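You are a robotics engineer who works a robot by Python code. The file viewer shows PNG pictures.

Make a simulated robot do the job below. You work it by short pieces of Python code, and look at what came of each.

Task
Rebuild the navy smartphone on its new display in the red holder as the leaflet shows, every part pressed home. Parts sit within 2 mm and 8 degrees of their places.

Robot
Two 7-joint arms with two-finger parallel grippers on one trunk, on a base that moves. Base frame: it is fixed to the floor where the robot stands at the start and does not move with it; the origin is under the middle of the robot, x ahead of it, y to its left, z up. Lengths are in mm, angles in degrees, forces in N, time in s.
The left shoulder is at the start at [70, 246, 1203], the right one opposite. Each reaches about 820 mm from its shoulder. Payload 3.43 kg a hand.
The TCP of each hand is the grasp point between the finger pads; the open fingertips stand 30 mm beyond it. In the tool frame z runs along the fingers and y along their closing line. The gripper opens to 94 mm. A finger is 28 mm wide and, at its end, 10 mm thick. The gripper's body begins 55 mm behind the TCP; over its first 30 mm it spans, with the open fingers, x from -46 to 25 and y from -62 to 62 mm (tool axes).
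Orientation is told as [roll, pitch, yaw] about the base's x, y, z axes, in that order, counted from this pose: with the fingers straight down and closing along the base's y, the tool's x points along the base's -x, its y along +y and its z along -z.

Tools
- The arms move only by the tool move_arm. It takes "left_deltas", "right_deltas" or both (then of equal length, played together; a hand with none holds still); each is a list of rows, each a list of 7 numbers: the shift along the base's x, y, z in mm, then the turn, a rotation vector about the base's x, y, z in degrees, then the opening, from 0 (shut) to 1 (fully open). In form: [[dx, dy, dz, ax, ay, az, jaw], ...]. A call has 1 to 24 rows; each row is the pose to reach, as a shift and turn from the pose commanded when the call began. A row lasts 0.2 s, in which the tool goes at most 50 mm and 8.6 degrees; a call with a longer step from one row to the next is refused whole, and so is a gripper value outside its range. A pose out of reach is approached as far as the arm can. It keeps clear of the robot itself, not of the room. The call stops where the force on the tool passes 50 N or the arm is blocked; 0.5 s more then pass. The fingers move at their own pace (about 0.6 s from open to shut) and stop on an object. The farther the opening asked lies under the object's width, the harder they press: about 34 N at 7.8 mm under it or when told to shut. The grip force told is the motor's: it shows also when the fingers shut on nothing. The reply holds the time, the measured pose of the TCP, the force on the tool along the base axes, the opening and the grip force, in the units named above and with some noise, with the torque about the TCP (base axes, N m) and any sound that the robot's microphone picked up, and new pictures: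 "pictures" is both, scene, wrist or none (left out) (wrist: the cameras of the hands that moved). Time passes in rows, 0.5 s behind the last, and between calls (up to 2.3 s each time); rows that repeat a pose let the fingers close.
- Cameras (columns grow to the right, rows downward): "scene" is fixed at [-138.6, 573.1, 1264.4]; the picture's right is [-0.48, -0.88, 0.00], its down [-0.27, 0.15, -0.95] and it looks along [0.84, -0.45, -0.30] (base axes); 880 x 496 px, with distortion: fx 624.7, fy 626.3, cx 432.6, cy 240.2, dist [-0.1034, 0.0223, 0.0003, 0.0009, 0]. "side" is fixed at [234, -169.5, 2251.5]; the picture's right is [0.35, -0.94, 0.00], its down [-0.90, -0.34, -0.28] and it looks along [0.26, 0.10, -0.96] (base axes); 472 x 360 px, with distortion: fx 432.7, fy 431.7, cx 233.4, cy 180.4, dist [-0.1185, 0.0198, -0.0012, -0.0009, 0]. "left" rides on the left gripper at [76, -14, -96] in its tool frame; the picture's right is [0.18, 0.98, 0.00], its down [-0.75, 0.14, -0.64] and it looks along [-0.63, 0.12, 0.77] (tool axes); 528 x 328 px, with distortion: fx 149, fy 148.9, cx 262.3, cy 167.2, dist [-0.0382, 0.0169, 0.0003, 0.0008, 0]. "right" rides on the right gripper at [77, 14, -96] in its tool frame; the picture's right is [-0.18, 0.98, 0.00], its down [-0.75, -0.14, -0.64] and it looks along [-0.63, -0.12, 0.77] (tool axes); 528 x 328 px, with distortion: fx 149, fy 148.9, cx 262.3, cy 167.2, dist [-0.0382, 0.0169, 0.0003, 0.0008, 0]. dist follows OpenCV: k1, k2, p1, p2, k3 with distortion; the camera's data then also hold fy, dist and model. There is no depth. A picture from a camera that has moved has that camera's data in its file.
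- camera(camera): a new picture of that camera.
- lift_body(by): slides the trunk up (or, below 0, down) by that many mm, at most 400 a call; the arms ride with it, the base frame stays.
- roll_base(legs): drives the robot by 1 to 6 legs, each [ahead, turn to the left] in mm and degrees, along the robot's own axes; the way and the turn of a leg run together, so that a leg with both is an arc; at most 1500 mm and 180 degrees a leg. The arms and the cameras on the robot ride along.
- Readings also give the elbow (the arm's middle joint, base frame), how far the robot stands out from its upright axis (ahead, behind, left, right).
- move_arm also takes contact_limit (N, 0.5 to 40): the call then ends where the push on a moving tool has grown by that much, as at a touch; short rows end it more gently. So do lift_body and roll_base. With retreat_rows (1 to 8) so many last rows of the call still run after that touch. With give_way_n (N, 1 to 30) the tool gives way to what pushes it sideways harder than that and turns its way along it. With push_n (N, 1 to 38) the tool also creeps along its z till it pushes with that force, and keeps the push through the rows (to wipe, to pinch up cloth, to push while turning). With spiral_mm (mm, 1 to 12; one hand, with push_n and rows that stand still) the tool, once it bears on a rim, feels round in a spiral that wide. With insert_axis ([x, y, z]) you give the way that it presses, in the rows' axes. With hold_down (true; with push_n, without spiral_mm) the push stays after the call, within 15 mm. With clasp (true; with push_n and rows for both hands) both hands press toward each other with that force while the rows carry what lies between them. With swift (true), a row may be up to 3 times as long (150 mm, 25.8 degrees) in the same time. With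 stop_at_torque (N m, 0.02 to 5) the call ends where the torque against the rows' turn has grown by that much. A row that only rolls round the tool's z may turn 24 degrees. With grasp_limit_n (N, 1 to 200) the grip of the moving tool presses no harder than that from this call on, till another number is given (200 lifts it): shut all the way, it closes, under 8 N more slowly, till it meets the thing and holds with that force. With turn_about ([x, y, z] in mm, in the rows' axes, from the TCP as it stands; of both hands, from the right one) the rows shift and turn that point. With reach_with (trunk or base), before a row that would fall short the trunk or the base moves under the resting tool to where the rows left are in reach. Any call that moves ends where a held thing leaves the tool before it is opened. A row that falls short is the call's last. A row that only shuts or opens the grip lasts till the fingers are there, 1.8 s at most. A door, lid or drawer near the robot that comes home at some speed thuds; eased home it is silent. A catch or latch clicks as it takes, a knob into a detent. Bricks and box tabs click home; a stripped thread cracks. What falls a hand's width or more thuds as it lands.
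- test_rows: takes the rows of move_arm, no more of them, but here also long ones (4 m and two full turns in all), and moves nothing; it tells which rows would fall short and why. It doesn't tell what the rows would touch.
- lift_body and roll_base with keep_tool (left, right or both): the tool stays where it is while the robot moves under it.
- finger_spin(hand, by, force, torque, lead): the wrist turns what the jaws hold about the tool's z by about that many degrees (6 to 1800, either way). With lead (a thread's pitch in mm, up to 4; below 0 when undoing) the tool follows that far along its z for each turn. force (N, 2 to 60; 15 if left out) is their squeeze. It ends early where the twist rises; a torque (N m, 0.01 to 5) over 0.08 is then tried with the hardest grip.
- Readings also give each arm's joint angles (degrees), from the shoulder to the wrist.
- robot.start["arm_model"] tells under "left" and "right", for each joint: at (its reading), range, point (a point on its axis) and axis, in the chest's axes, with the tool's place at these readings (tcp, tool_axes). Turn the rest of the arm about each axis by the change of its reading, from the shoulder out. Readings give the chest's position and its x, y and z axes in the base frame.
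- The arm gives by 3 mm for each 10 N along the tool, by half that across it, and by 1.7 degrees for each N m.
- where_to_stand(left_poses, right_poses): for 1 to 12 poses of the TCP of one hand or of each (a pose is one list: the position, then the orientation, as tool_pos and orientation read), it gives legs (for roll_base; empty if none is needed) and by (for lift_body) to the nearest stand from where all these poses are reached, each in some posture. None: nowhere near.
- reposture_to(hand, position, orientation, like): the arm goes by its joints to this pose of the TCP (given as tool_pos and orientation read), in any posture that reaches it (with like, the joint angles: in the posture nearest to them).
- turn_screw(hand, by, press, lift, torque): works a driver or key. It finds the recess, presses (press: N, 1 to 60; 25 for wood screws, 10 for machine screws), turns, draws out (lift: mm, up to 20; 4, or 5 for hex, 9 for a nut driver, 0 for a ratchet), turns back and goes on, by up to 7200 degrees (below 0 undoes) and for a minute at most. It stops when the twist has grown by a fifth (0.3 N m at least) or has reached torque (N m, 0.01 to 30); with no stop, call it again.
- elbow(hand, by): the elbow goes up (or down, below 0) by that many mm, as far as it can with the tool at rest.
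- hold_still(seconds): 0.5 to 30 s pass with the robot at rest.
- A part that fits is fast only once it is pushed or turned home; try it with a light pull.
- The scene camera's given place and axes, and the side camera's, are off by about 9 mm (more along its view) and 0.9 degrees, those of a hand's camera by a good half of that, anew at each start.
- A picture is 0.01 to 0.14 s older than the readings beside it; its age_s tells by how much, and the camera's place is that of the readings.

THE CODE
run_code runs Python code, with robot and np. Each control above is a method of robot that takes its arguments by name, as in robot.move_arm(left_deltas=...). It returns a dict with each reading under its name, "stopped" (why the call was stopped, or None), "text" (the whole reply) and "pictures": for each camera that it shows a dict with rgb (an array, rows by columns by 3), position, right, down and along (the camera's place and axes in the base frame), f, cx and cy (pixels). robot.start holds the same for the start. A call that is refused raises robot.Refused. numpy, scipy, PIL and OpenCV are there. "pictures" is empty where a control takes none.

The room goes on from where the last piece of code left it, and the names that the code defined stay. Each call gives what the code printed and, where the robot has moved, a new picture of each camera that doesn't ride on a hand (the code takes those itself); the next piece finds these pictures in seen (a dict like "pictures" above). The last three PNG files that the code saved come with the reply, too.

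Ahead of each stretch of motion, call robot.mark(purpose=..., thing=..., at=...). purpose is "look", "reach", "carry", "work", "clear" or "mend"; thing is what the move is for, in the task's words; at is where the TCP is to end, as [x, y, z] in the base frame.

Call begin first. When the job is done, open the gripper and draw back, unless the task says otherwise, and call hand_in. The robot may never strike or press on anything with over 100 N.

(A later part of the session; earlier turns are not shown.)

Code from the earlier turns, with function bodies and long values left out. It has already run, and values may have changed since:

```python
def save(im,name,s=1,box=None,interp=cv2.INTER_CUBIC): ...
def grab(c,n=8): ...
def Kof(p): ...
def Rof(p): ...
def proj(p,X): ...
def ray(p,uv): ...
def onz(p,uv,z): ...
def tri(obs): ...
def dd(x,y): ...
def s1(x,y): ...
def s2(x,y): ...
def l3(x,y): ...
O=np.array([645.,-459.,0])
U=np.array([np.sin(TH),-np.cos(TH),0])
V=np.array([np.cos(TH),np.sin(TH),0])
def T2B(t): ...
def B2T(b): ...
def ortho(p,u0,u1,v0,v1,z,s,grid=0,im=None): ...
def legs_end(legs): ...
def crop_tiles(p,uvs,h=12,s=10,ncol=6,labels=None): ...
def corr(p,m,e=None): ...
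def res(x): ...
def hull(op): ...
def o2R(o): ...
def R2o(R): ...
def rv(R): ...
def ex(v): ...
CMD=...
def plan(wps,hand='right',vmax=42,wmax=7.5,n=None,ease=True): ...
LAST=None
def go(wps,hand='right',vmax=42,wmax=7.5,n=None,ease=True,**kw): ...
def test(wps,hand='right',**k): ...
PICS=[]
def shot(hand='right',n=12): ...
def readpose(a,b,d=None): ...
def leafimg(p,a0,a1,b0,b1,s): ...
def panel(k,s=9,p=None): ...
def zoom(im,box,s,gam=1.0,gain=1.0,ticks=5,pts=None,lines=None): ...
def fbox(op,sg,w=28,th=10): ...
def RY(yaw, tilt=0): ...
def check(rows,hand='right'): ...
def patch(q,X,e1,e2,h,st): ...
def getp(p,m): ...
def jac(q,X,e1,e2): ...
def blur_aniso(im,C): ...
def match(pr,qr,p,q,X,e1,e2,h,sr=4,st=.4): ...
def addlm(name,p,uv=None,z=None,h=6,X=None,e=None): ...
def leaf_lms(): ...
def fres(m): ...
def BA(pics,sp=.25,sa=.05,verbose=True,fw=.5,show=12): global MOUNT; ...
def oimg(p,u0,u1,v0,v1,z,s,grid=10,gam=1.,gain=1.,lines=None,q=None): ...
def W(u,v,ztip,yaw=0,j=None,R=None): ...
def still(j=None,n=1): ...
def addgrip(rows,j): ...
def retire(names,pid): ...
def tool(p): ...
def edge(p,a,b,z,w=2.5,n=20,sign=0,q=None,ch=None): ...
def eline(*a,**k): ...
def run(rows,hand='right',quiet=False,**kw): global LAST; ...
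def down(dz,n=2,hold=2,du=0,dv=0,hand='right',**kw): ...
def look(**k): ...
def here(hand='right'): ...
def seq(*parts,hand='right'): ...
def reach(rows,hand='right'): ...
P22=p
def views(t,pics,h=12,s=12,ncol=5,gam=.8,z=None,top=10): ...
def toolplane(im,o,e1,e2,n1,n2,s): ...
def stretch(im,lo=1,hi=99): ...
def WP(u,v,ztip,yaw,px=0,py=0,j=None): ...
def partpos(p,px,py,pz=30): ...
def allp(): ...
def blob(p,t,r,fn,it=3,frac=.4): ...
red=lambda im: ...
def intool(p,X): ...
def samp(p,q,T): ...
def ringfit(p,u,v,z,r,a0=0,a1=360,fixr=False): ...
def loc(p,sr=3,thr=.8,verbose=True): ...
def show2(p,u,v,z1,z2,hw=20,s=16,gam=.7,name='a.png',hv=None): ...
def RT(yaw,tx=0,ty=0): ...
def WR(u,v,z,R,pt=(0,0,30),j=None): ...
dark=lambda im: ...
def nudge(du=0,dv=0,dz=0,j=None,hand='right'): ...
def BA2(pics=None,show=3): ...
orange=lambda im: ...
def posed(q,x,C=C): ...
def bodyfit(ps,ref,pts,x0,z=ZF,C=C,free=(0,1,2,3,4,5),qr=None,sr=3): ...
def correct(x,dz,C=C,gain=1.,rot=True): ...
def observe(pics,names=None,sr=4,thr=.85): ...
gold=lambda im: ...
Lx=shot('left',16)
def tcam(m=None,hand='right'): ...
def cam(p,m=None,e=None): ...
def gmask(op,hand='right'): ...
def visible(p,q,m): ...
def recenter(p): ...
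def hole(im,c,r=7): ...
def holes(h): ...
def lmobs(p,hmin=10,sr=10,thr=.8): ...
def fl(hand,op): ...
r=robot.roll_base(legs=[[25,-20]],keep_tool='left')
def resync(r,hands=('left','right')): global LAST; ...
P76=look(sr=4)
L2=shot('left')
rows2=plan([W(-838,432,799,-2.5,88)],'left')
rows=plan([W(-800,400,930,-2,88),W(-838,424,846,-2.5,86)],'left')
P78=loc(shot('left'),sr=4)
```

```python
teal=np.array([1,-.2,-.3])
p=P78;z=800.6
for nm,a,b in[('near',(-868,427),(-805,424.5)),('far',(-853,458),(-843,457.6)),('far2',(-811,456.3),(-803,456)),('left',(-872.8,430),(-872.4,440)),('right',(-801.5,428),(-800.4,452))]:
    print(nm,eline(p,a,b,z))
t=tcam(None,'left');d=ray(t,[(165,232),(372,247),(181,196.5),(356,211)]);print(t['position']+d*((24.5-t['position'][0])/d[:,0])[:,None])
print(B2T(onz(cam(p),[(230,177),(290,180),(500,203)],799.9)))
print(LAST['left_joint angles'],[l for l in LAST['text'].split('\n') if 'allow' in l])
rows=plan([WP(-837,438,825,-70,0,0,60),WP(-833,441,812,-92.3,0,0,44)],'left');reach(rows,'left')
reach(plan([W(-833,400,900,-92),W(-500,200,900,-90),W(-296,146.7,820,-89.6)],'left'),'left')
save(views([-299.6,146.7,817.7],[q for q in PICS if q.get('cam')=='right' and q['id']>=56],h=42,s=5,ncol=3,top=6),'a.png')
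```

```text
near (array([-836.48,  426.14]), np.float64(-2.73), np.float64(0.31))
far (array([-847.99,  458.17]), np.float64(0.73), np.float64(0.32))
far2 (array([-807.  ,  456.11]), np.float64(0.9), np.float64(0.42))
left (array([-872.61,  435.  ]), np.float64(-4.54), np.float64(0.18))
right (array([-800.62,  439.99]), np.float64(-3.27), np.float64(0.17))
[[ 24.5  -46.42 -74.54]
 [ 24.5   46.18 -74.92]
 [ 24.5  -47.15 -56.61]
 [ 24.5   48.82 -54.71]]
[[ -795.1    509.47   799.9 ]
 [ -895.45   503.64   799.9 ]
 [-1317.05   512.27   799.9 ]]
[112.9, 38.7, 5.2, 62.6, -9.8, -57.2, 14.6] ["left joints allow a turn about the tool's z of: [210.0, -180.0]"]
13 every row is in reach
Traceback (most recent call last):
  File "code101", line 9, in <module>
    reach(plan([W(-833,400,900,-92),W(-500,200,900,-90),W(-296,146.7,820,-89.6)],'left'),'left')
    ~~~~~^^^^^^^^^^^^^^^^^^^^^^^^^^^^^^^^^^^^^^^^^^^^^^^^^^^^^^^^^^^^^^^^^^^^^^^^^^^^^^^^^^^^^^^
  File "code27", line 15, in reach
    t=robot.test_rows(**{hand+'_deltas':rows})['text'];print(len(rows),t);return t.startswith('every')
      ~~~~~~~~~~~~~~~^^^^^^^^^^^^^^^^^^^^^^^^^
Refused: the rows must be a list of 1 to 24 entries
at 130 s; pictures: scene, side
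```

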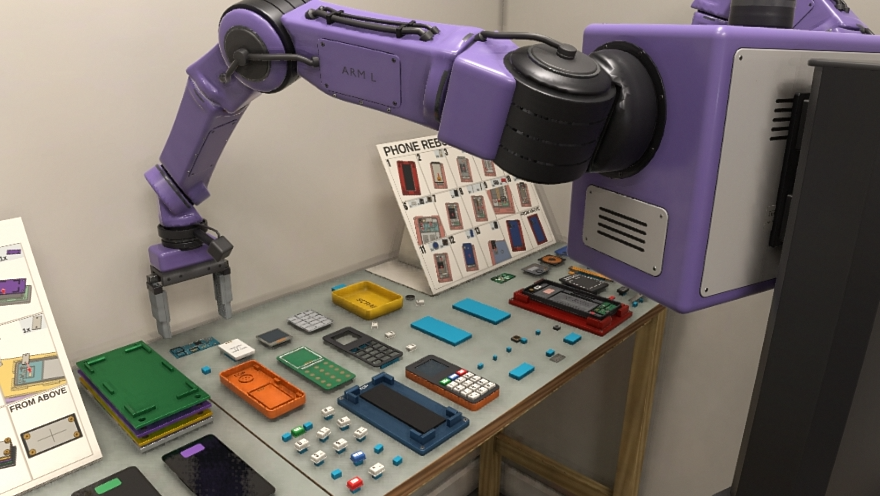

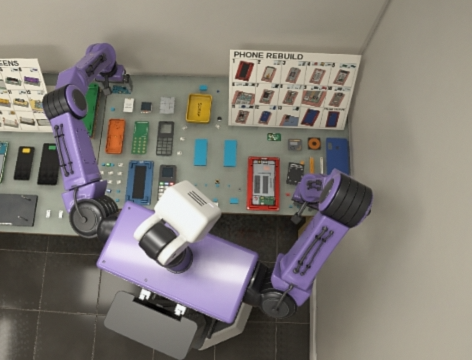

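```python
reach(plan([W(-833,400,900,-92),W(-500,200,900,-90),W(-296,146.7,820,-89.6)],'left',n=20),'left')
save(views([-299.6,146.7,817.7],[q for q in PICS if q.get('cam')=='right' and (q['id']>=64 or q['id'] in(22,23))],h=42,s=5.5,ncol=3,top=6),'a.png')
save(oimg(P22,-342,-257,120,185,820.3,14,5,gam=.7),'b.png')
```

```text
20 every row is in reach
at 130 s; pictures: scene, side, a.png, b.png
```

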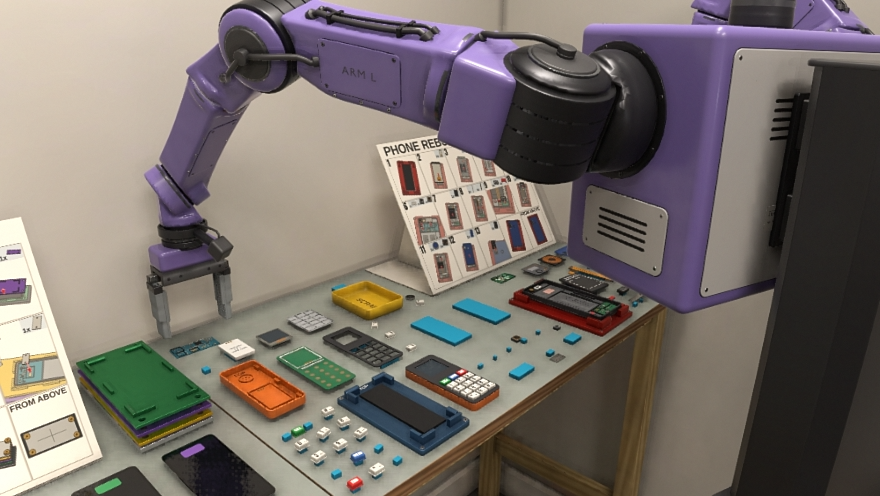

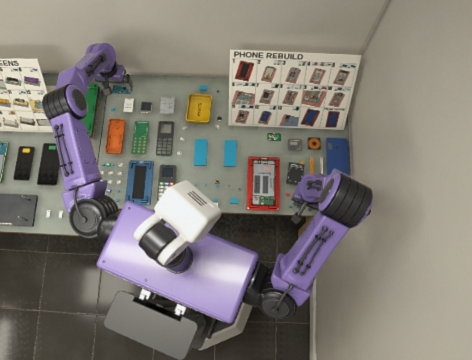

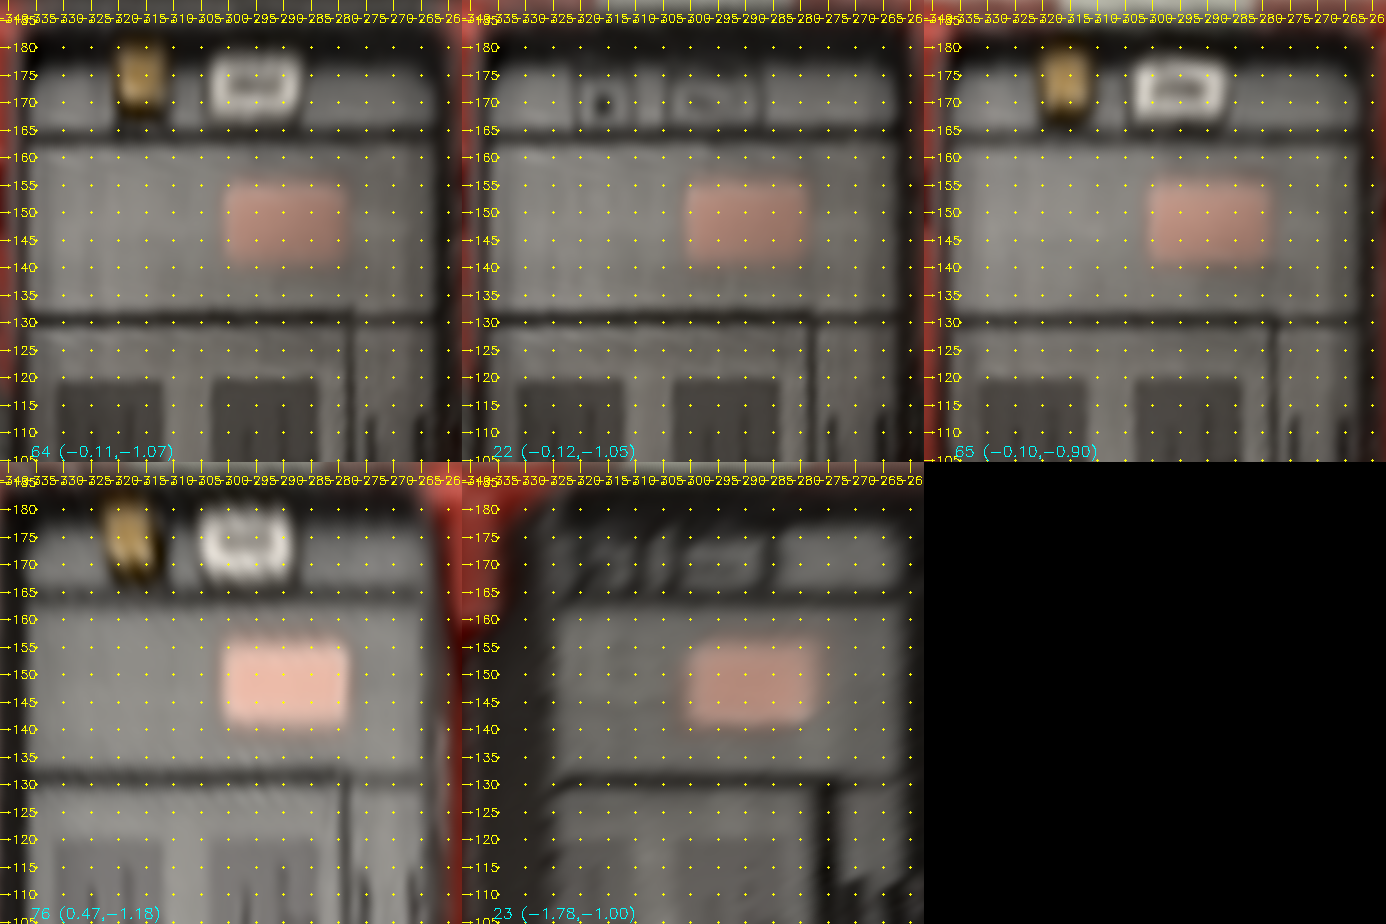

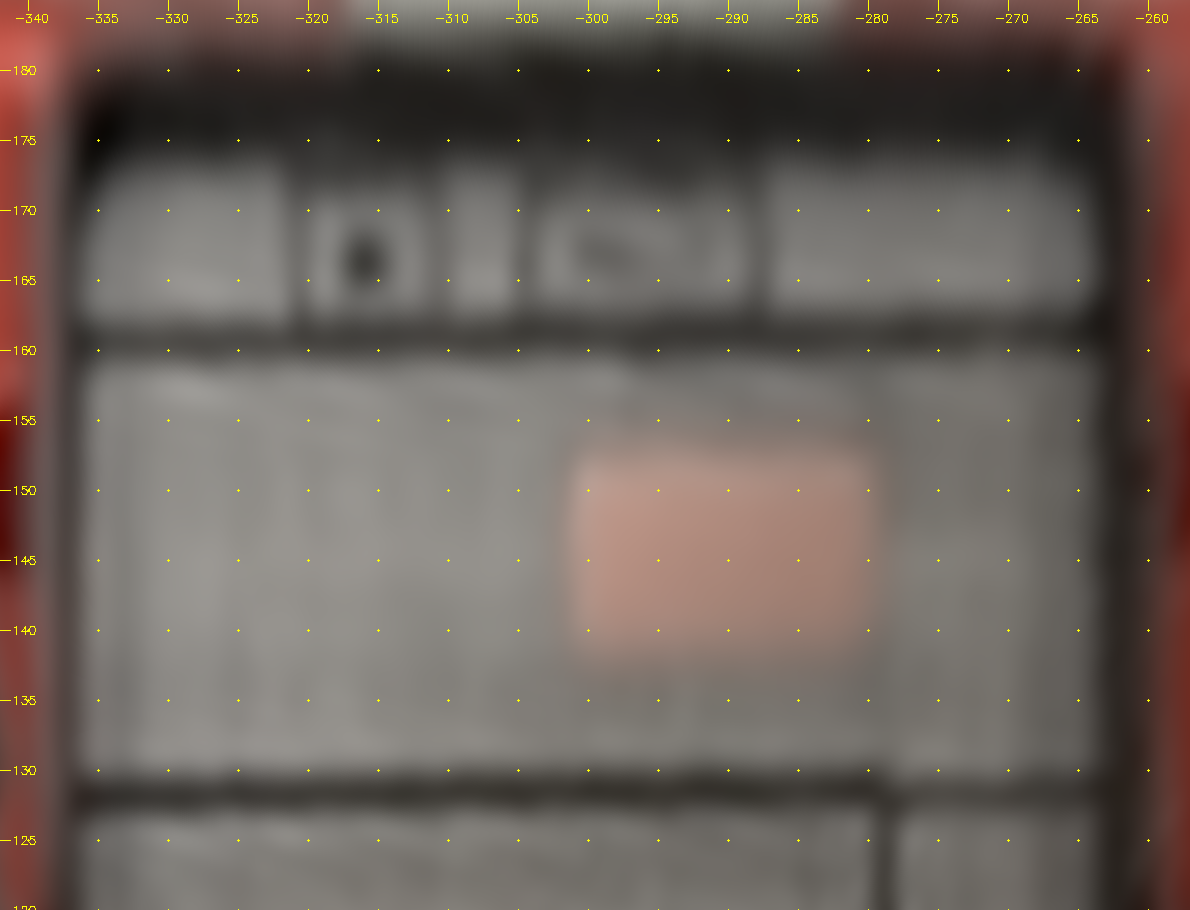

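```python
for n,X in[('mbatt',[-799,403,809]),('mblk',[-862,358,806])]: pass
rows=plan([WP(-836,432,830,-60,0,0,58),WP(-832.3,441.7,810,-92.8,0,0,42)],'left')
run(rows,'left')
P79=shot('left');recenter(P79);print(partpos(P79,0,0),R2o(tool(P79)[1])-[0,0,18]);save(P79['rgb'],'a.png',2.5)
save(oimg(P79,-885,-785,410,475,800.6,12,5,gam=.8),'b.png')
```

```text
t133.4 tip [-832.87  440.32  809.1 ] err [-0.56 -1.27 -0.9 ] rot [-0.05  0.19 -0.1 ] F [ 0.19 -0.38 -0.2 ] Tq [ 0.   -0.02  0.01] op 41.6 gf 0.0 stop None []
[-833.33  441.43  809.56] [ -0.2    0.01 -92.87]
at 133 s; pictures: scene, side, a.png, b.png
```

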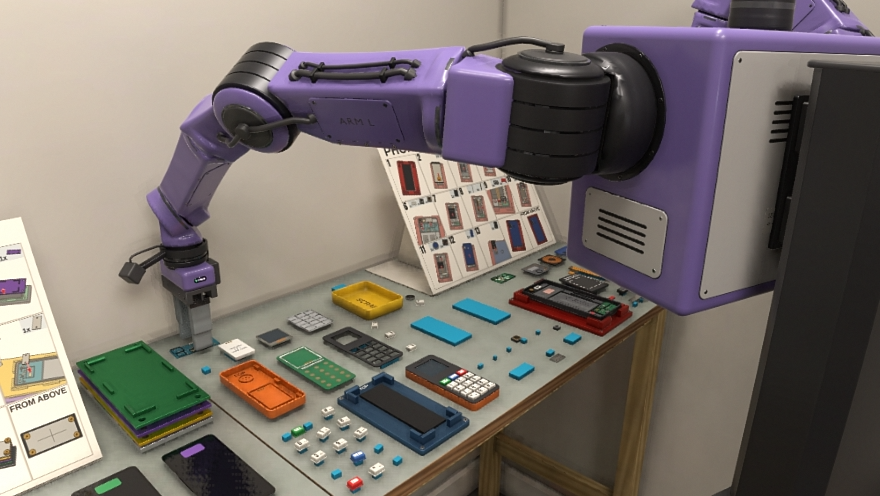

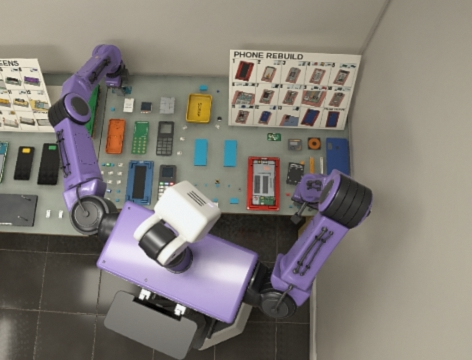

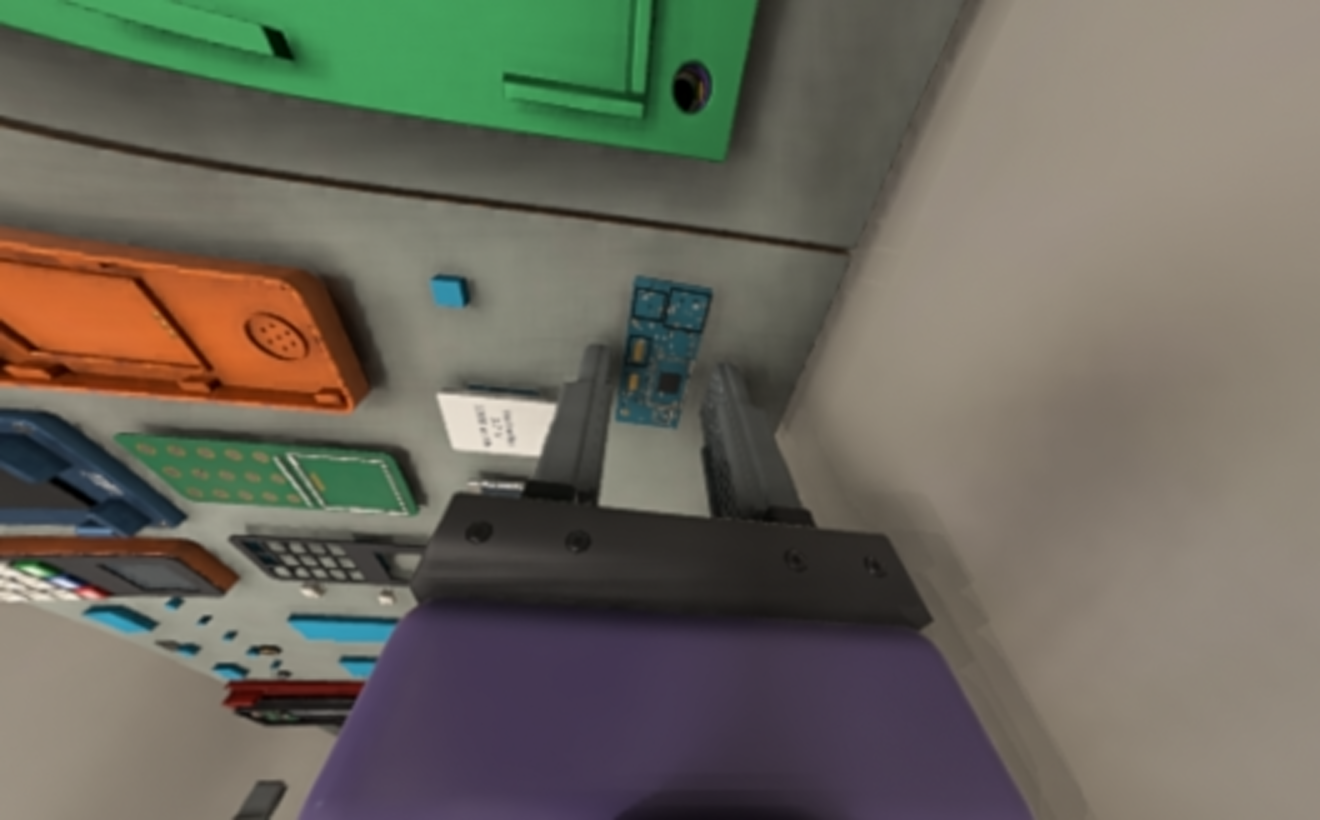

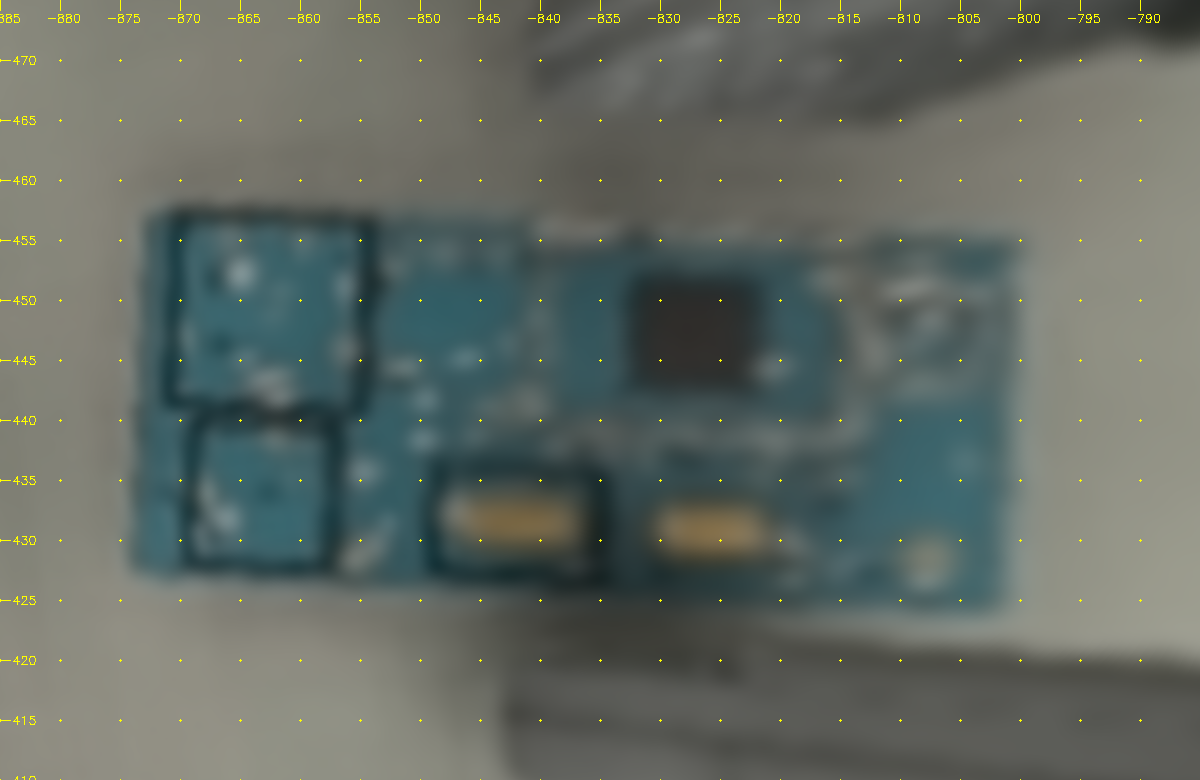

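```python
p=P79
for nm,a,b in[('near',(-871,427),(-845,426)),('near',(-817,424.7),(-804,424.2)),('far',(-852,457),(-843,456.6)),('far2',(-811,455.5),(-802,455.1)),('left',(-874,430),(-873,455)),('right',(-801.5,426),(-800.2,453))]:
    print(nm,eline(p,a,b,800.6,w=2))
c=CMD['left']
w=nudge(0,-.5,-10.6,36,hand='left');w=(w[0],RY(-92.4),w[2])
run(seq(([w],dict(n=3)),('hold',2),hand='left'),'left')
```

```text
near (array([-858.  ,  426.54]), np.float64(-2.34), np.float64(0.21))
near (array([-810.51,  424.3 ]), np.float64(-1.39), np.float64(0.26))
far (array([-847.5 ,  456.87]), np.float64(-2.7), np.float64(0.12))
far2 (array([-806.5 ,  455.33]), np.float64(-3.22), np.float64(0.14))
left (array([-873.36,  442.49]), np.float64(-3.95), np.float64(0.29))
right (array([-800.68,  439.49]), np.float64(-2.23), np.float64(0.25))
t135.1 tip [-832.09  439.    801.2 ] err [ 0.27 -2.1   1.8 ] rot [0.04 0.22 0.  ] F [-0.35 -0.7   2.53] Tq [ 0.05 -0.03  0.02] op 35.8 gf 0.1 stop None []
at 135 s; pictures: scene, side
```

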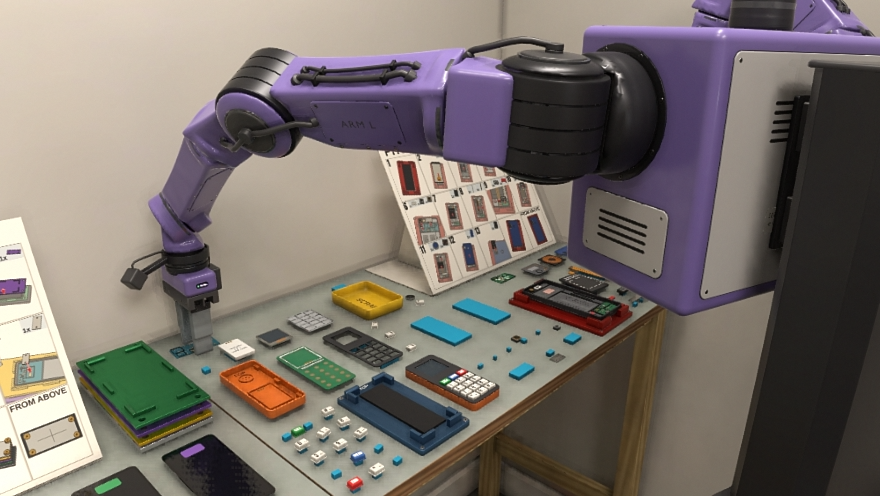

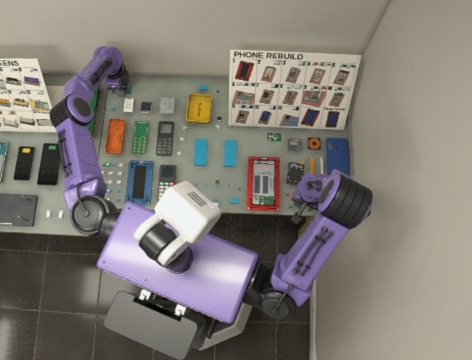

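```python
P80=shot('left');recenter(P80)
MBP=[(-863,449,1.5,6),(-863,434,1.5,6),(-827,447,2,6),(-842,432,2,5),(-826,431,2,4),(-808,429,1,4),(-808,448,1.5,5),(-870,442,1,5),(-850,448,1,5)]
Cm=T2B([-837,441.1,799.9])
x=bodyfit([P80],P79,MBP,np.zeros(6),z=799.9,C=Cm,free=(0,1,2,5))
print(partpos(P80,0,0)-B2T(O+x[:3]),R2o(tool(P80)[1])-[0,0,18])
save(zoom(P80['rgb'],(225,105,315,185),12,.7),'a.png')
```

```text
body n 5 shift [-0.14 -0.5  -0.67] rot [0.   0.   0.58] res 0.06
[-833.48  439.92  801.51] [ -0.16   0.14 -92.38]
at 135 s; pictures: a.png
```

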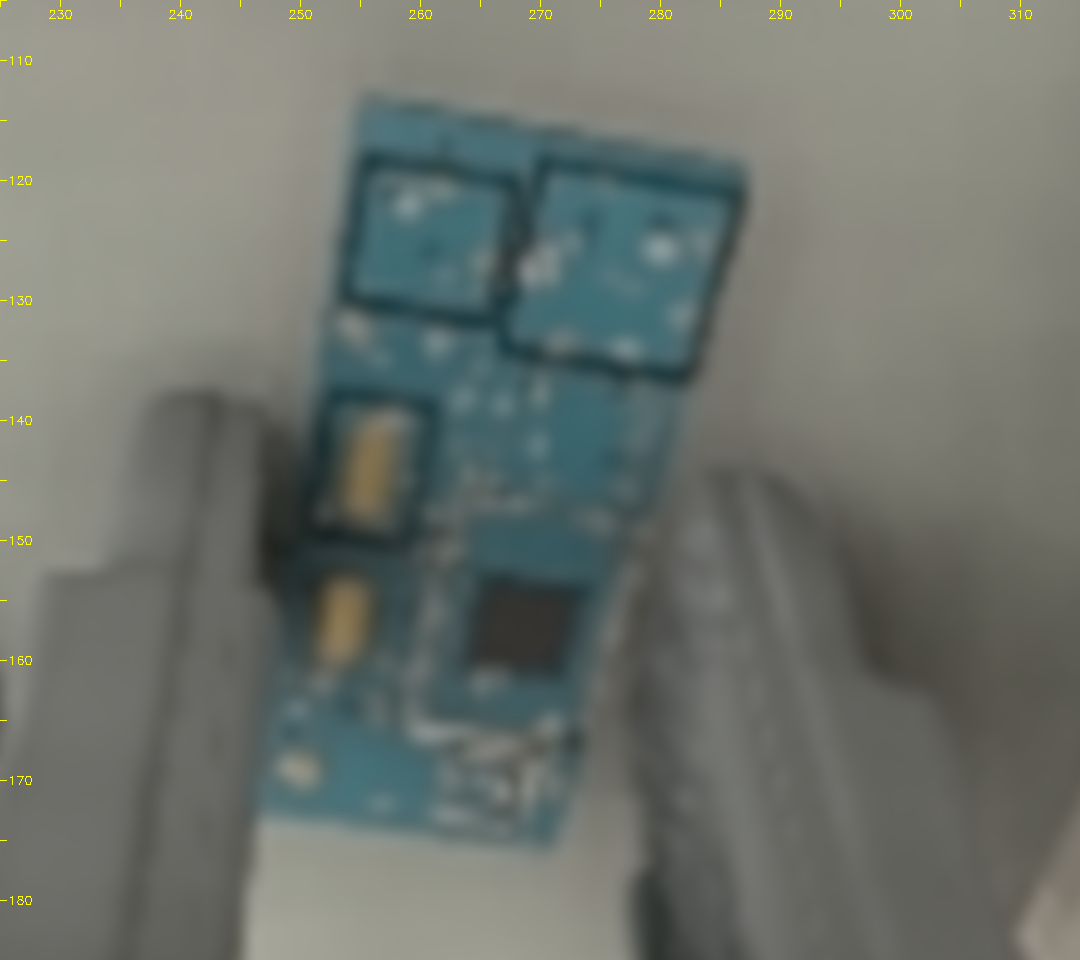

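```python
P80['e'][:3]-=x[:3]
tp,tR=tool(P80);op=35.8
L=[B2T(tp+np.array([[13,s*op/2,29.5],[-13,s*op/2,29.5],[-13,s*(op/2+10),29.5],[13,s*(op/2+10),29.5],[13,s*op/2,29.5]])@tR.T) for s in(-1,1)]
save(np.vstack([oimg(P80,-885,-785,415,470,801,12,5,gam=.7,lines=L),oimg(P79,-885,-785,415,470,801,12,5,gam=.7,lines=L)]),'a.png')
r=robot.hold_still(seconds=.5) if False else None
print(LAST['text'])
```

```text
time_s: 135.1
left_tool_pos: [805.5, 468.0, 831.2]
left_orientation: [-0.2, 0.1, -74.4]
left_contact_force: [-1.2, 0.2, 3.6]
left_mean force: [-0.77, 0.12, 2.53]
left_ft_torque: [-0.01, -0.06, 0.02]
left_opening: 35.8
left_grip_force: 0.1
left_joint angles: [95.9, 43.0, 28.4, 49.1, -24.3, -63.6, -68.4]
left_elbow: [532.6, 394.4, 1200.0]
right_tool_pos: [603.3, -293.6, 895.5]
right_orientation: [0.0, -0.1, -1.8]
right_contact_force: [0.4, 0.6, 0.8]
right_mean force: [-0.24, 0.08, 0.16]
right_ft_torque: [0.02, -0.01, 0.01]
right_opening: 39.4
right_grip_force: 0.0
right_joint angles: [140.0, 8.7, 2.2, 126.8, -27.4, -17.9, 31.7]
right_elbow: [495.3, -325.9, 1402.2]
left joints allow a turn about the tool's z of: [110.0, -270.0]
trunk travel left (down, up): [-783.0, 57.0]
robot x, y, heading: [230.1, -27.6, -1.6]
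stands out: [618.0, 272.0, 613.0, 343.0]
chest position: [225.5, -31.3, 1200.7]
chest axes: [[0.9995, -0.0304, 0.0003], [0.0304, 0.9995, 0.0002], [-0.0003, -0.0002, 1.0]]
at 135 s; pictures: a.png
```

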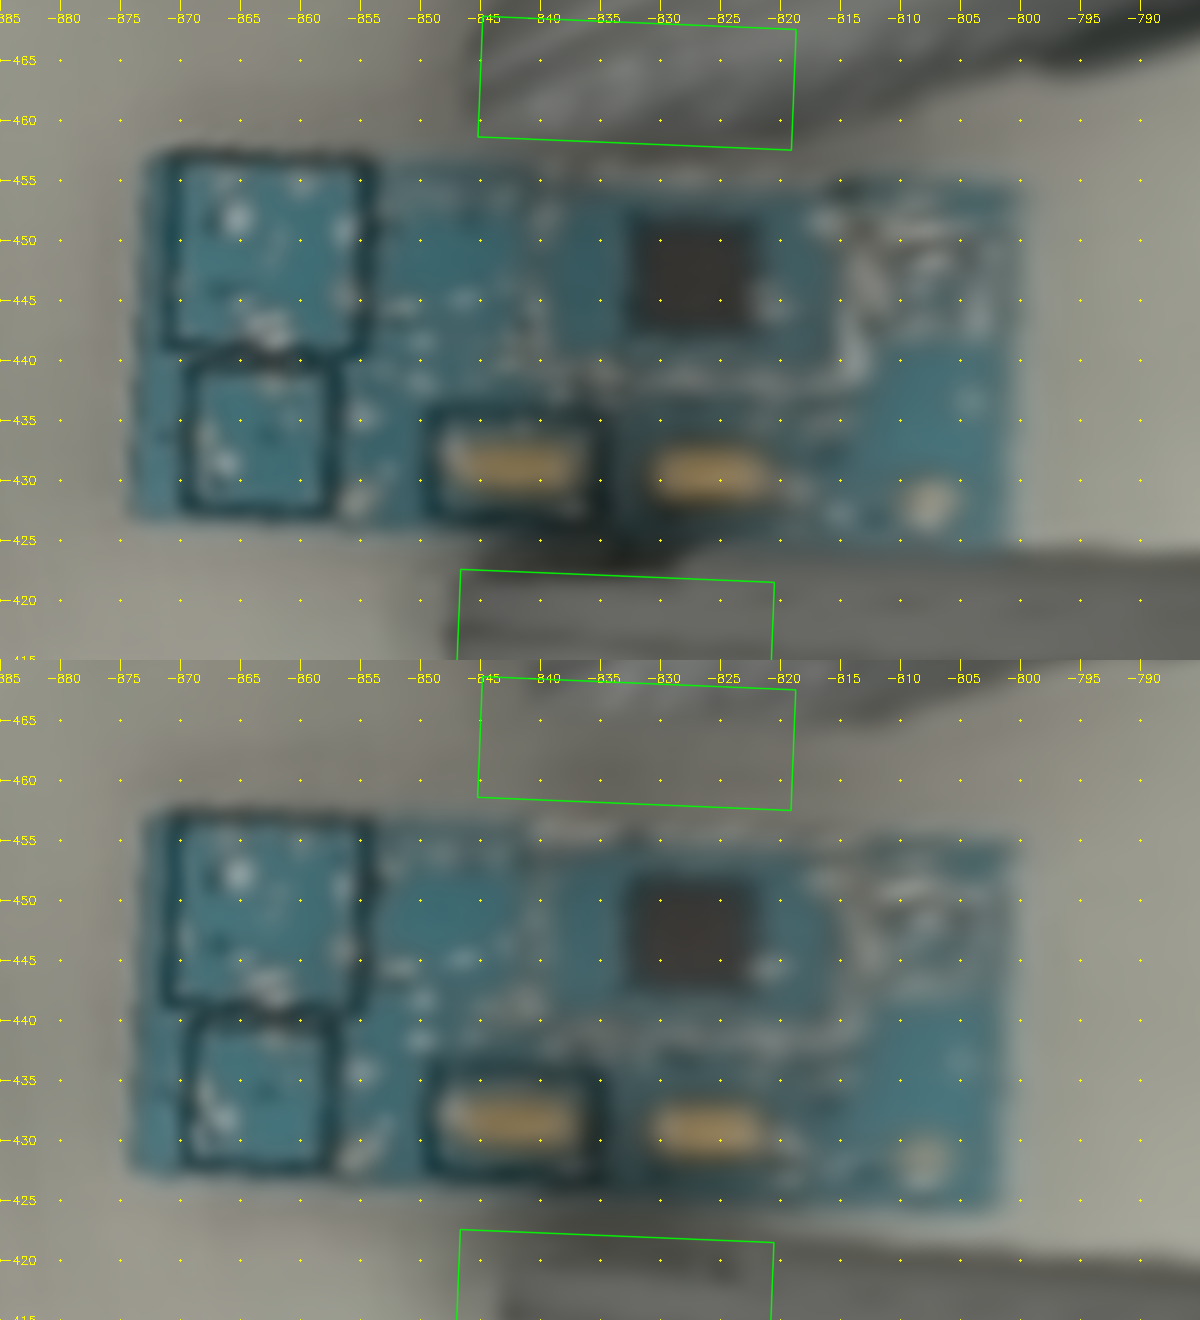

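```python
run(seq(('grip',20),hand='left'),'left',grasp_limit_n=14)
P81=shot('left');recenter(P81)
x=bodyfit([P81],P79,MBP,np.zeros(6),z=799.9,C=Cm,free=(0,1,2,5));print(partpos(P81,0,0)-B2T(O+x[:3]))
save(zoom(P81['rgb'],(225,105,315,185),12,.7),'a.png')
```

```text
t136.1 tip [-831.93  439.26  801.1 ] err [ 0.42 -1.94  1.7 ] rot [0.1  0.03 0.  ] F [-0.39 -0.45  2.86] Tq [ 0.02  0.02 -0.01] op 30.3 gf 13.3 stop None []
body n 3 shift [ 0.69  0.27 -1.96] rot [0.   0.   0.23] res 0.06
[-833.57  440.17  802.1 ]
at 136 s; pictures: scene, side, a.png
```

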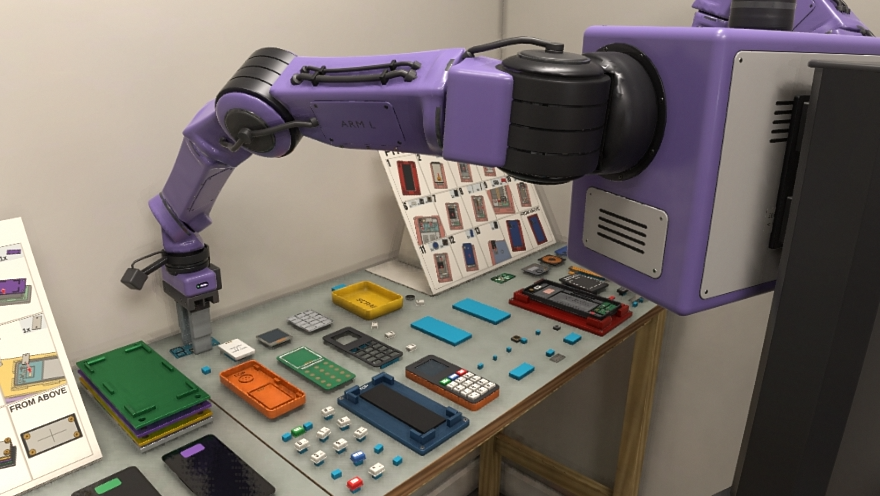

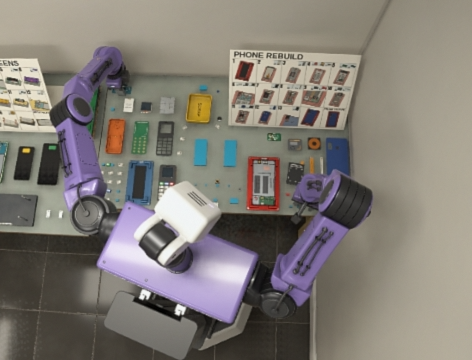

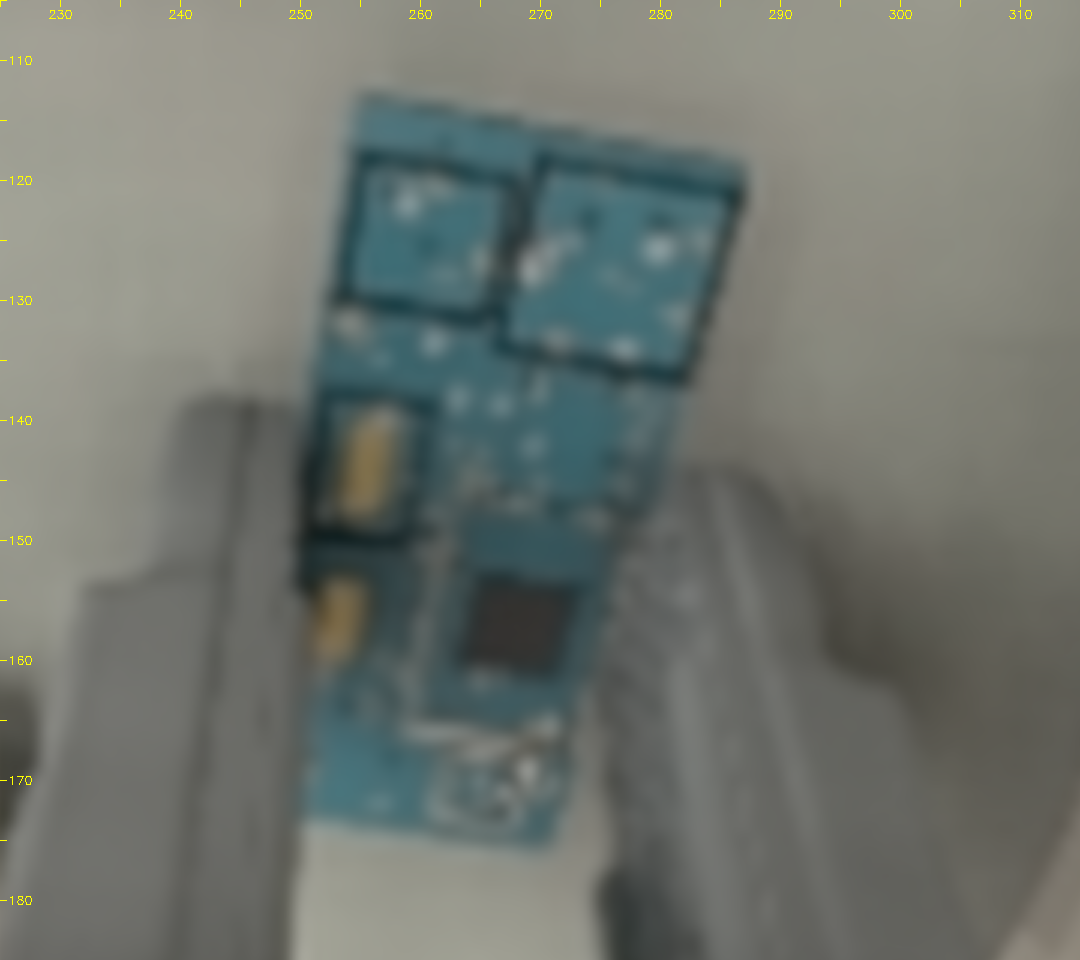

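```python
robot.mark(purpose='carry',thing='main board',at=[float(x) for x in T2B([-296.4,146.6,850])])
j=20
rows=seq(([nudge(0,-1,14,hand='left')],dict(n=2)),([W(-780,385,865,-92),W(-520,190,875,-90.5),W(-340,148,858,-89.6),W(-296.4,146.6,834,-89.6)],dict(vmax=45)),hand='left')
check(rows,'left');reach(rows,'left')
run(rows,'left')
P82=loc(shot('left'),sr=4);save(P82['rgb'],'a.png',2.5)
P83=look(sr=3);save(P83['rgb'],'b.png',2.5)
```

```text
rows 18 leaflet gap 145 minz 806 maxu -232 maxv 506
18 every row is in reach
t140.3 tip [-296.83  144.99  832.  ] err [-0.48 -1.46 -2.  ] rot [-0.19  0.25 -0.1 ] F [ 0.06  0.19 -0.9 ] Tq [ 0.03 -0.02  0.  ] op 30.3 gf 13.0 stop None []
pic 82 n 30 tip [-295.74  144.62  832.69] vs cmd [ 0.67 -1.68 -1.31] yaw -89.75 res 0.08
pic 83 n 10 tip [-170.54   11.39  865.89] vs cmd [-0.55 -0.42  0.69] yaw -20.00 res 0.08
at 140 s; pictures: scene, side, a.png, b.png
```

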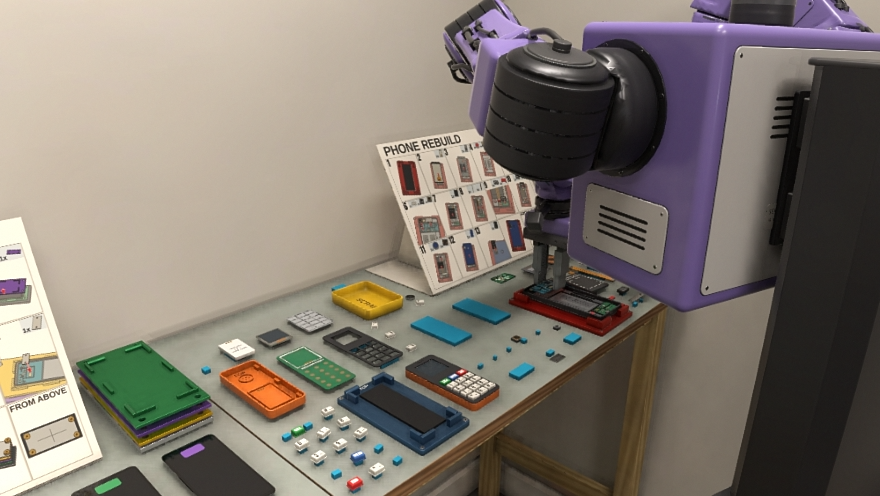

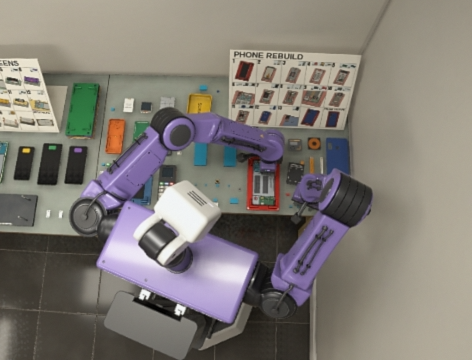

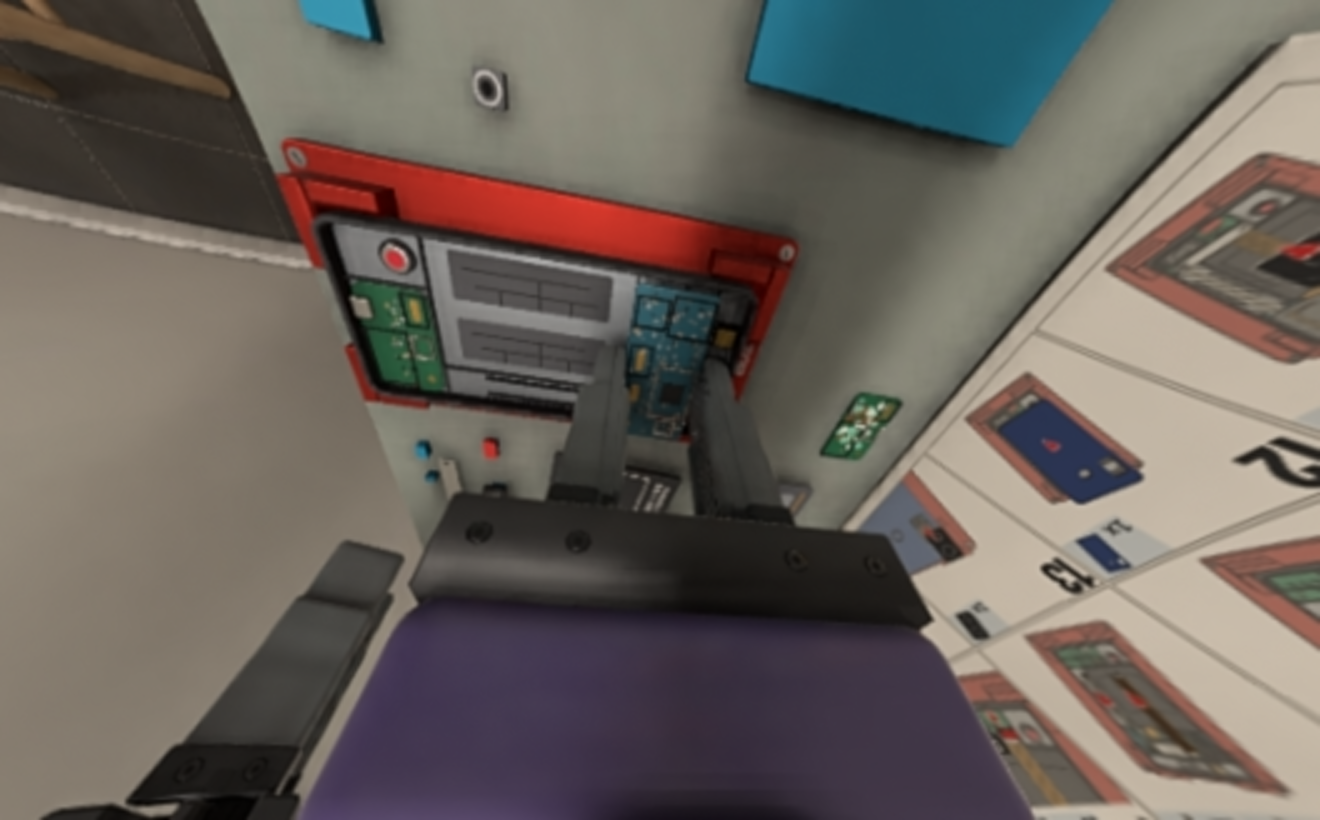

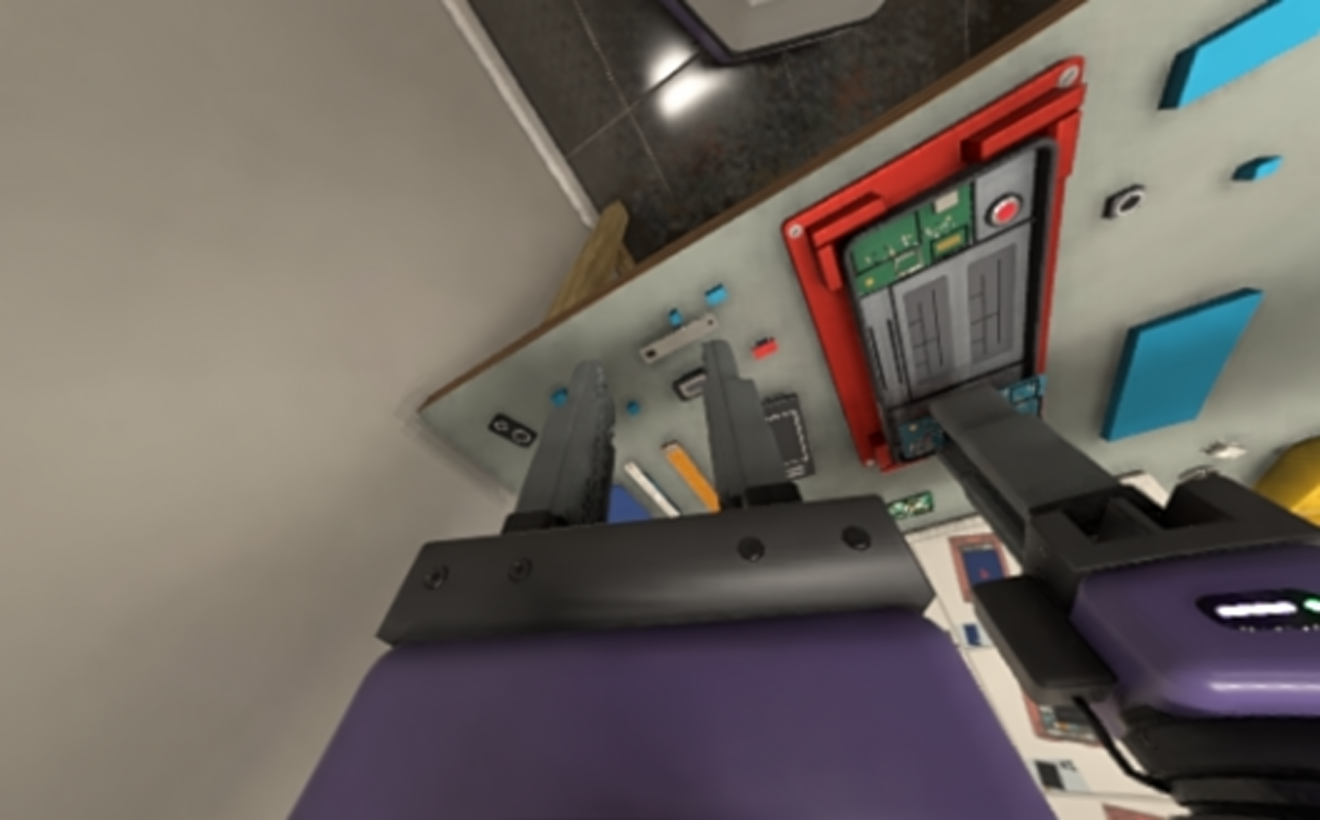

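```python
zb=833.9
save(np.vstack([np.hstack([oimg(p,-345,-255,120,180,z,7.5,5,gam=.7) for z in(zb,819.8)]) for p in(P82,P83)]),'a.png')
p=P82
for nm,a,b in[('near',(-333,129.5),(-312,129.6)),('far',(-316,160.3),(-306,160.3)),('far2',(-274,160.6),(-265,160.6)),('left',(-335.8,131),(-336,158)),('right',(-263,137),(-263,158))]:
    print(nm,eline(p,a,b,zb,w=2))
def darkline(p,a,b,z,w=2.,n=15,sg=1):
    q=cam(p);a=np.array(a,float);b=np.array(b,float);d=(b-a)/np.linalg.norm(b-a);nn=np.array([d[1],-d[0]]);s=np.arange(-w,w+.01,.05)
    g=(a+(b-a)*np.linspace(0,1,n)[:,None])[:,None,:]+s[None,:,None]*nn
    pr=sg*samp(p,q,np.concatenate([g,np.full(g.shape[:2]+(1,),z)],-1)).mean(0);i=pr.argmin();return np.round((a+b)/2+nn*s[i],2),np.round(pr[::8],0)
print(darkline(P82,(-334,130),(-326,130),819));print(darkline(P82,(-334,47.5),(-318,47.5),819))
```

```text
near (array([-322.5 ,  129.31]), np.float64(0.67), np.float64(0.46))
far (array([-311.  ,  160.37]), np.float64(10.3), np.float64(0.28))
far2 (array([-269.5 ,  160.59]), np.float64(1.1), np.float64(0.2))
left (array([-336.35,  144.5 ]), np.float64(-1.31), np.float64(0.24))
right (array([-263.9,  147.5]), np.float64(-2.44), np.float64(0.18))
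(array([-330.  ,  129.85]), array([ 87.,  90.,  91.,  91.,  87.,  84.,  85.,  94., 108., 122., 131.], dtype=float32))
(array([-326.  ,   47.15]), array([132., 126., 113.,  91.,  67.,  48.,  42.,  50.,  69.,  92., 109.], dtype=float32))
at 140 s; pictures: a.png
```

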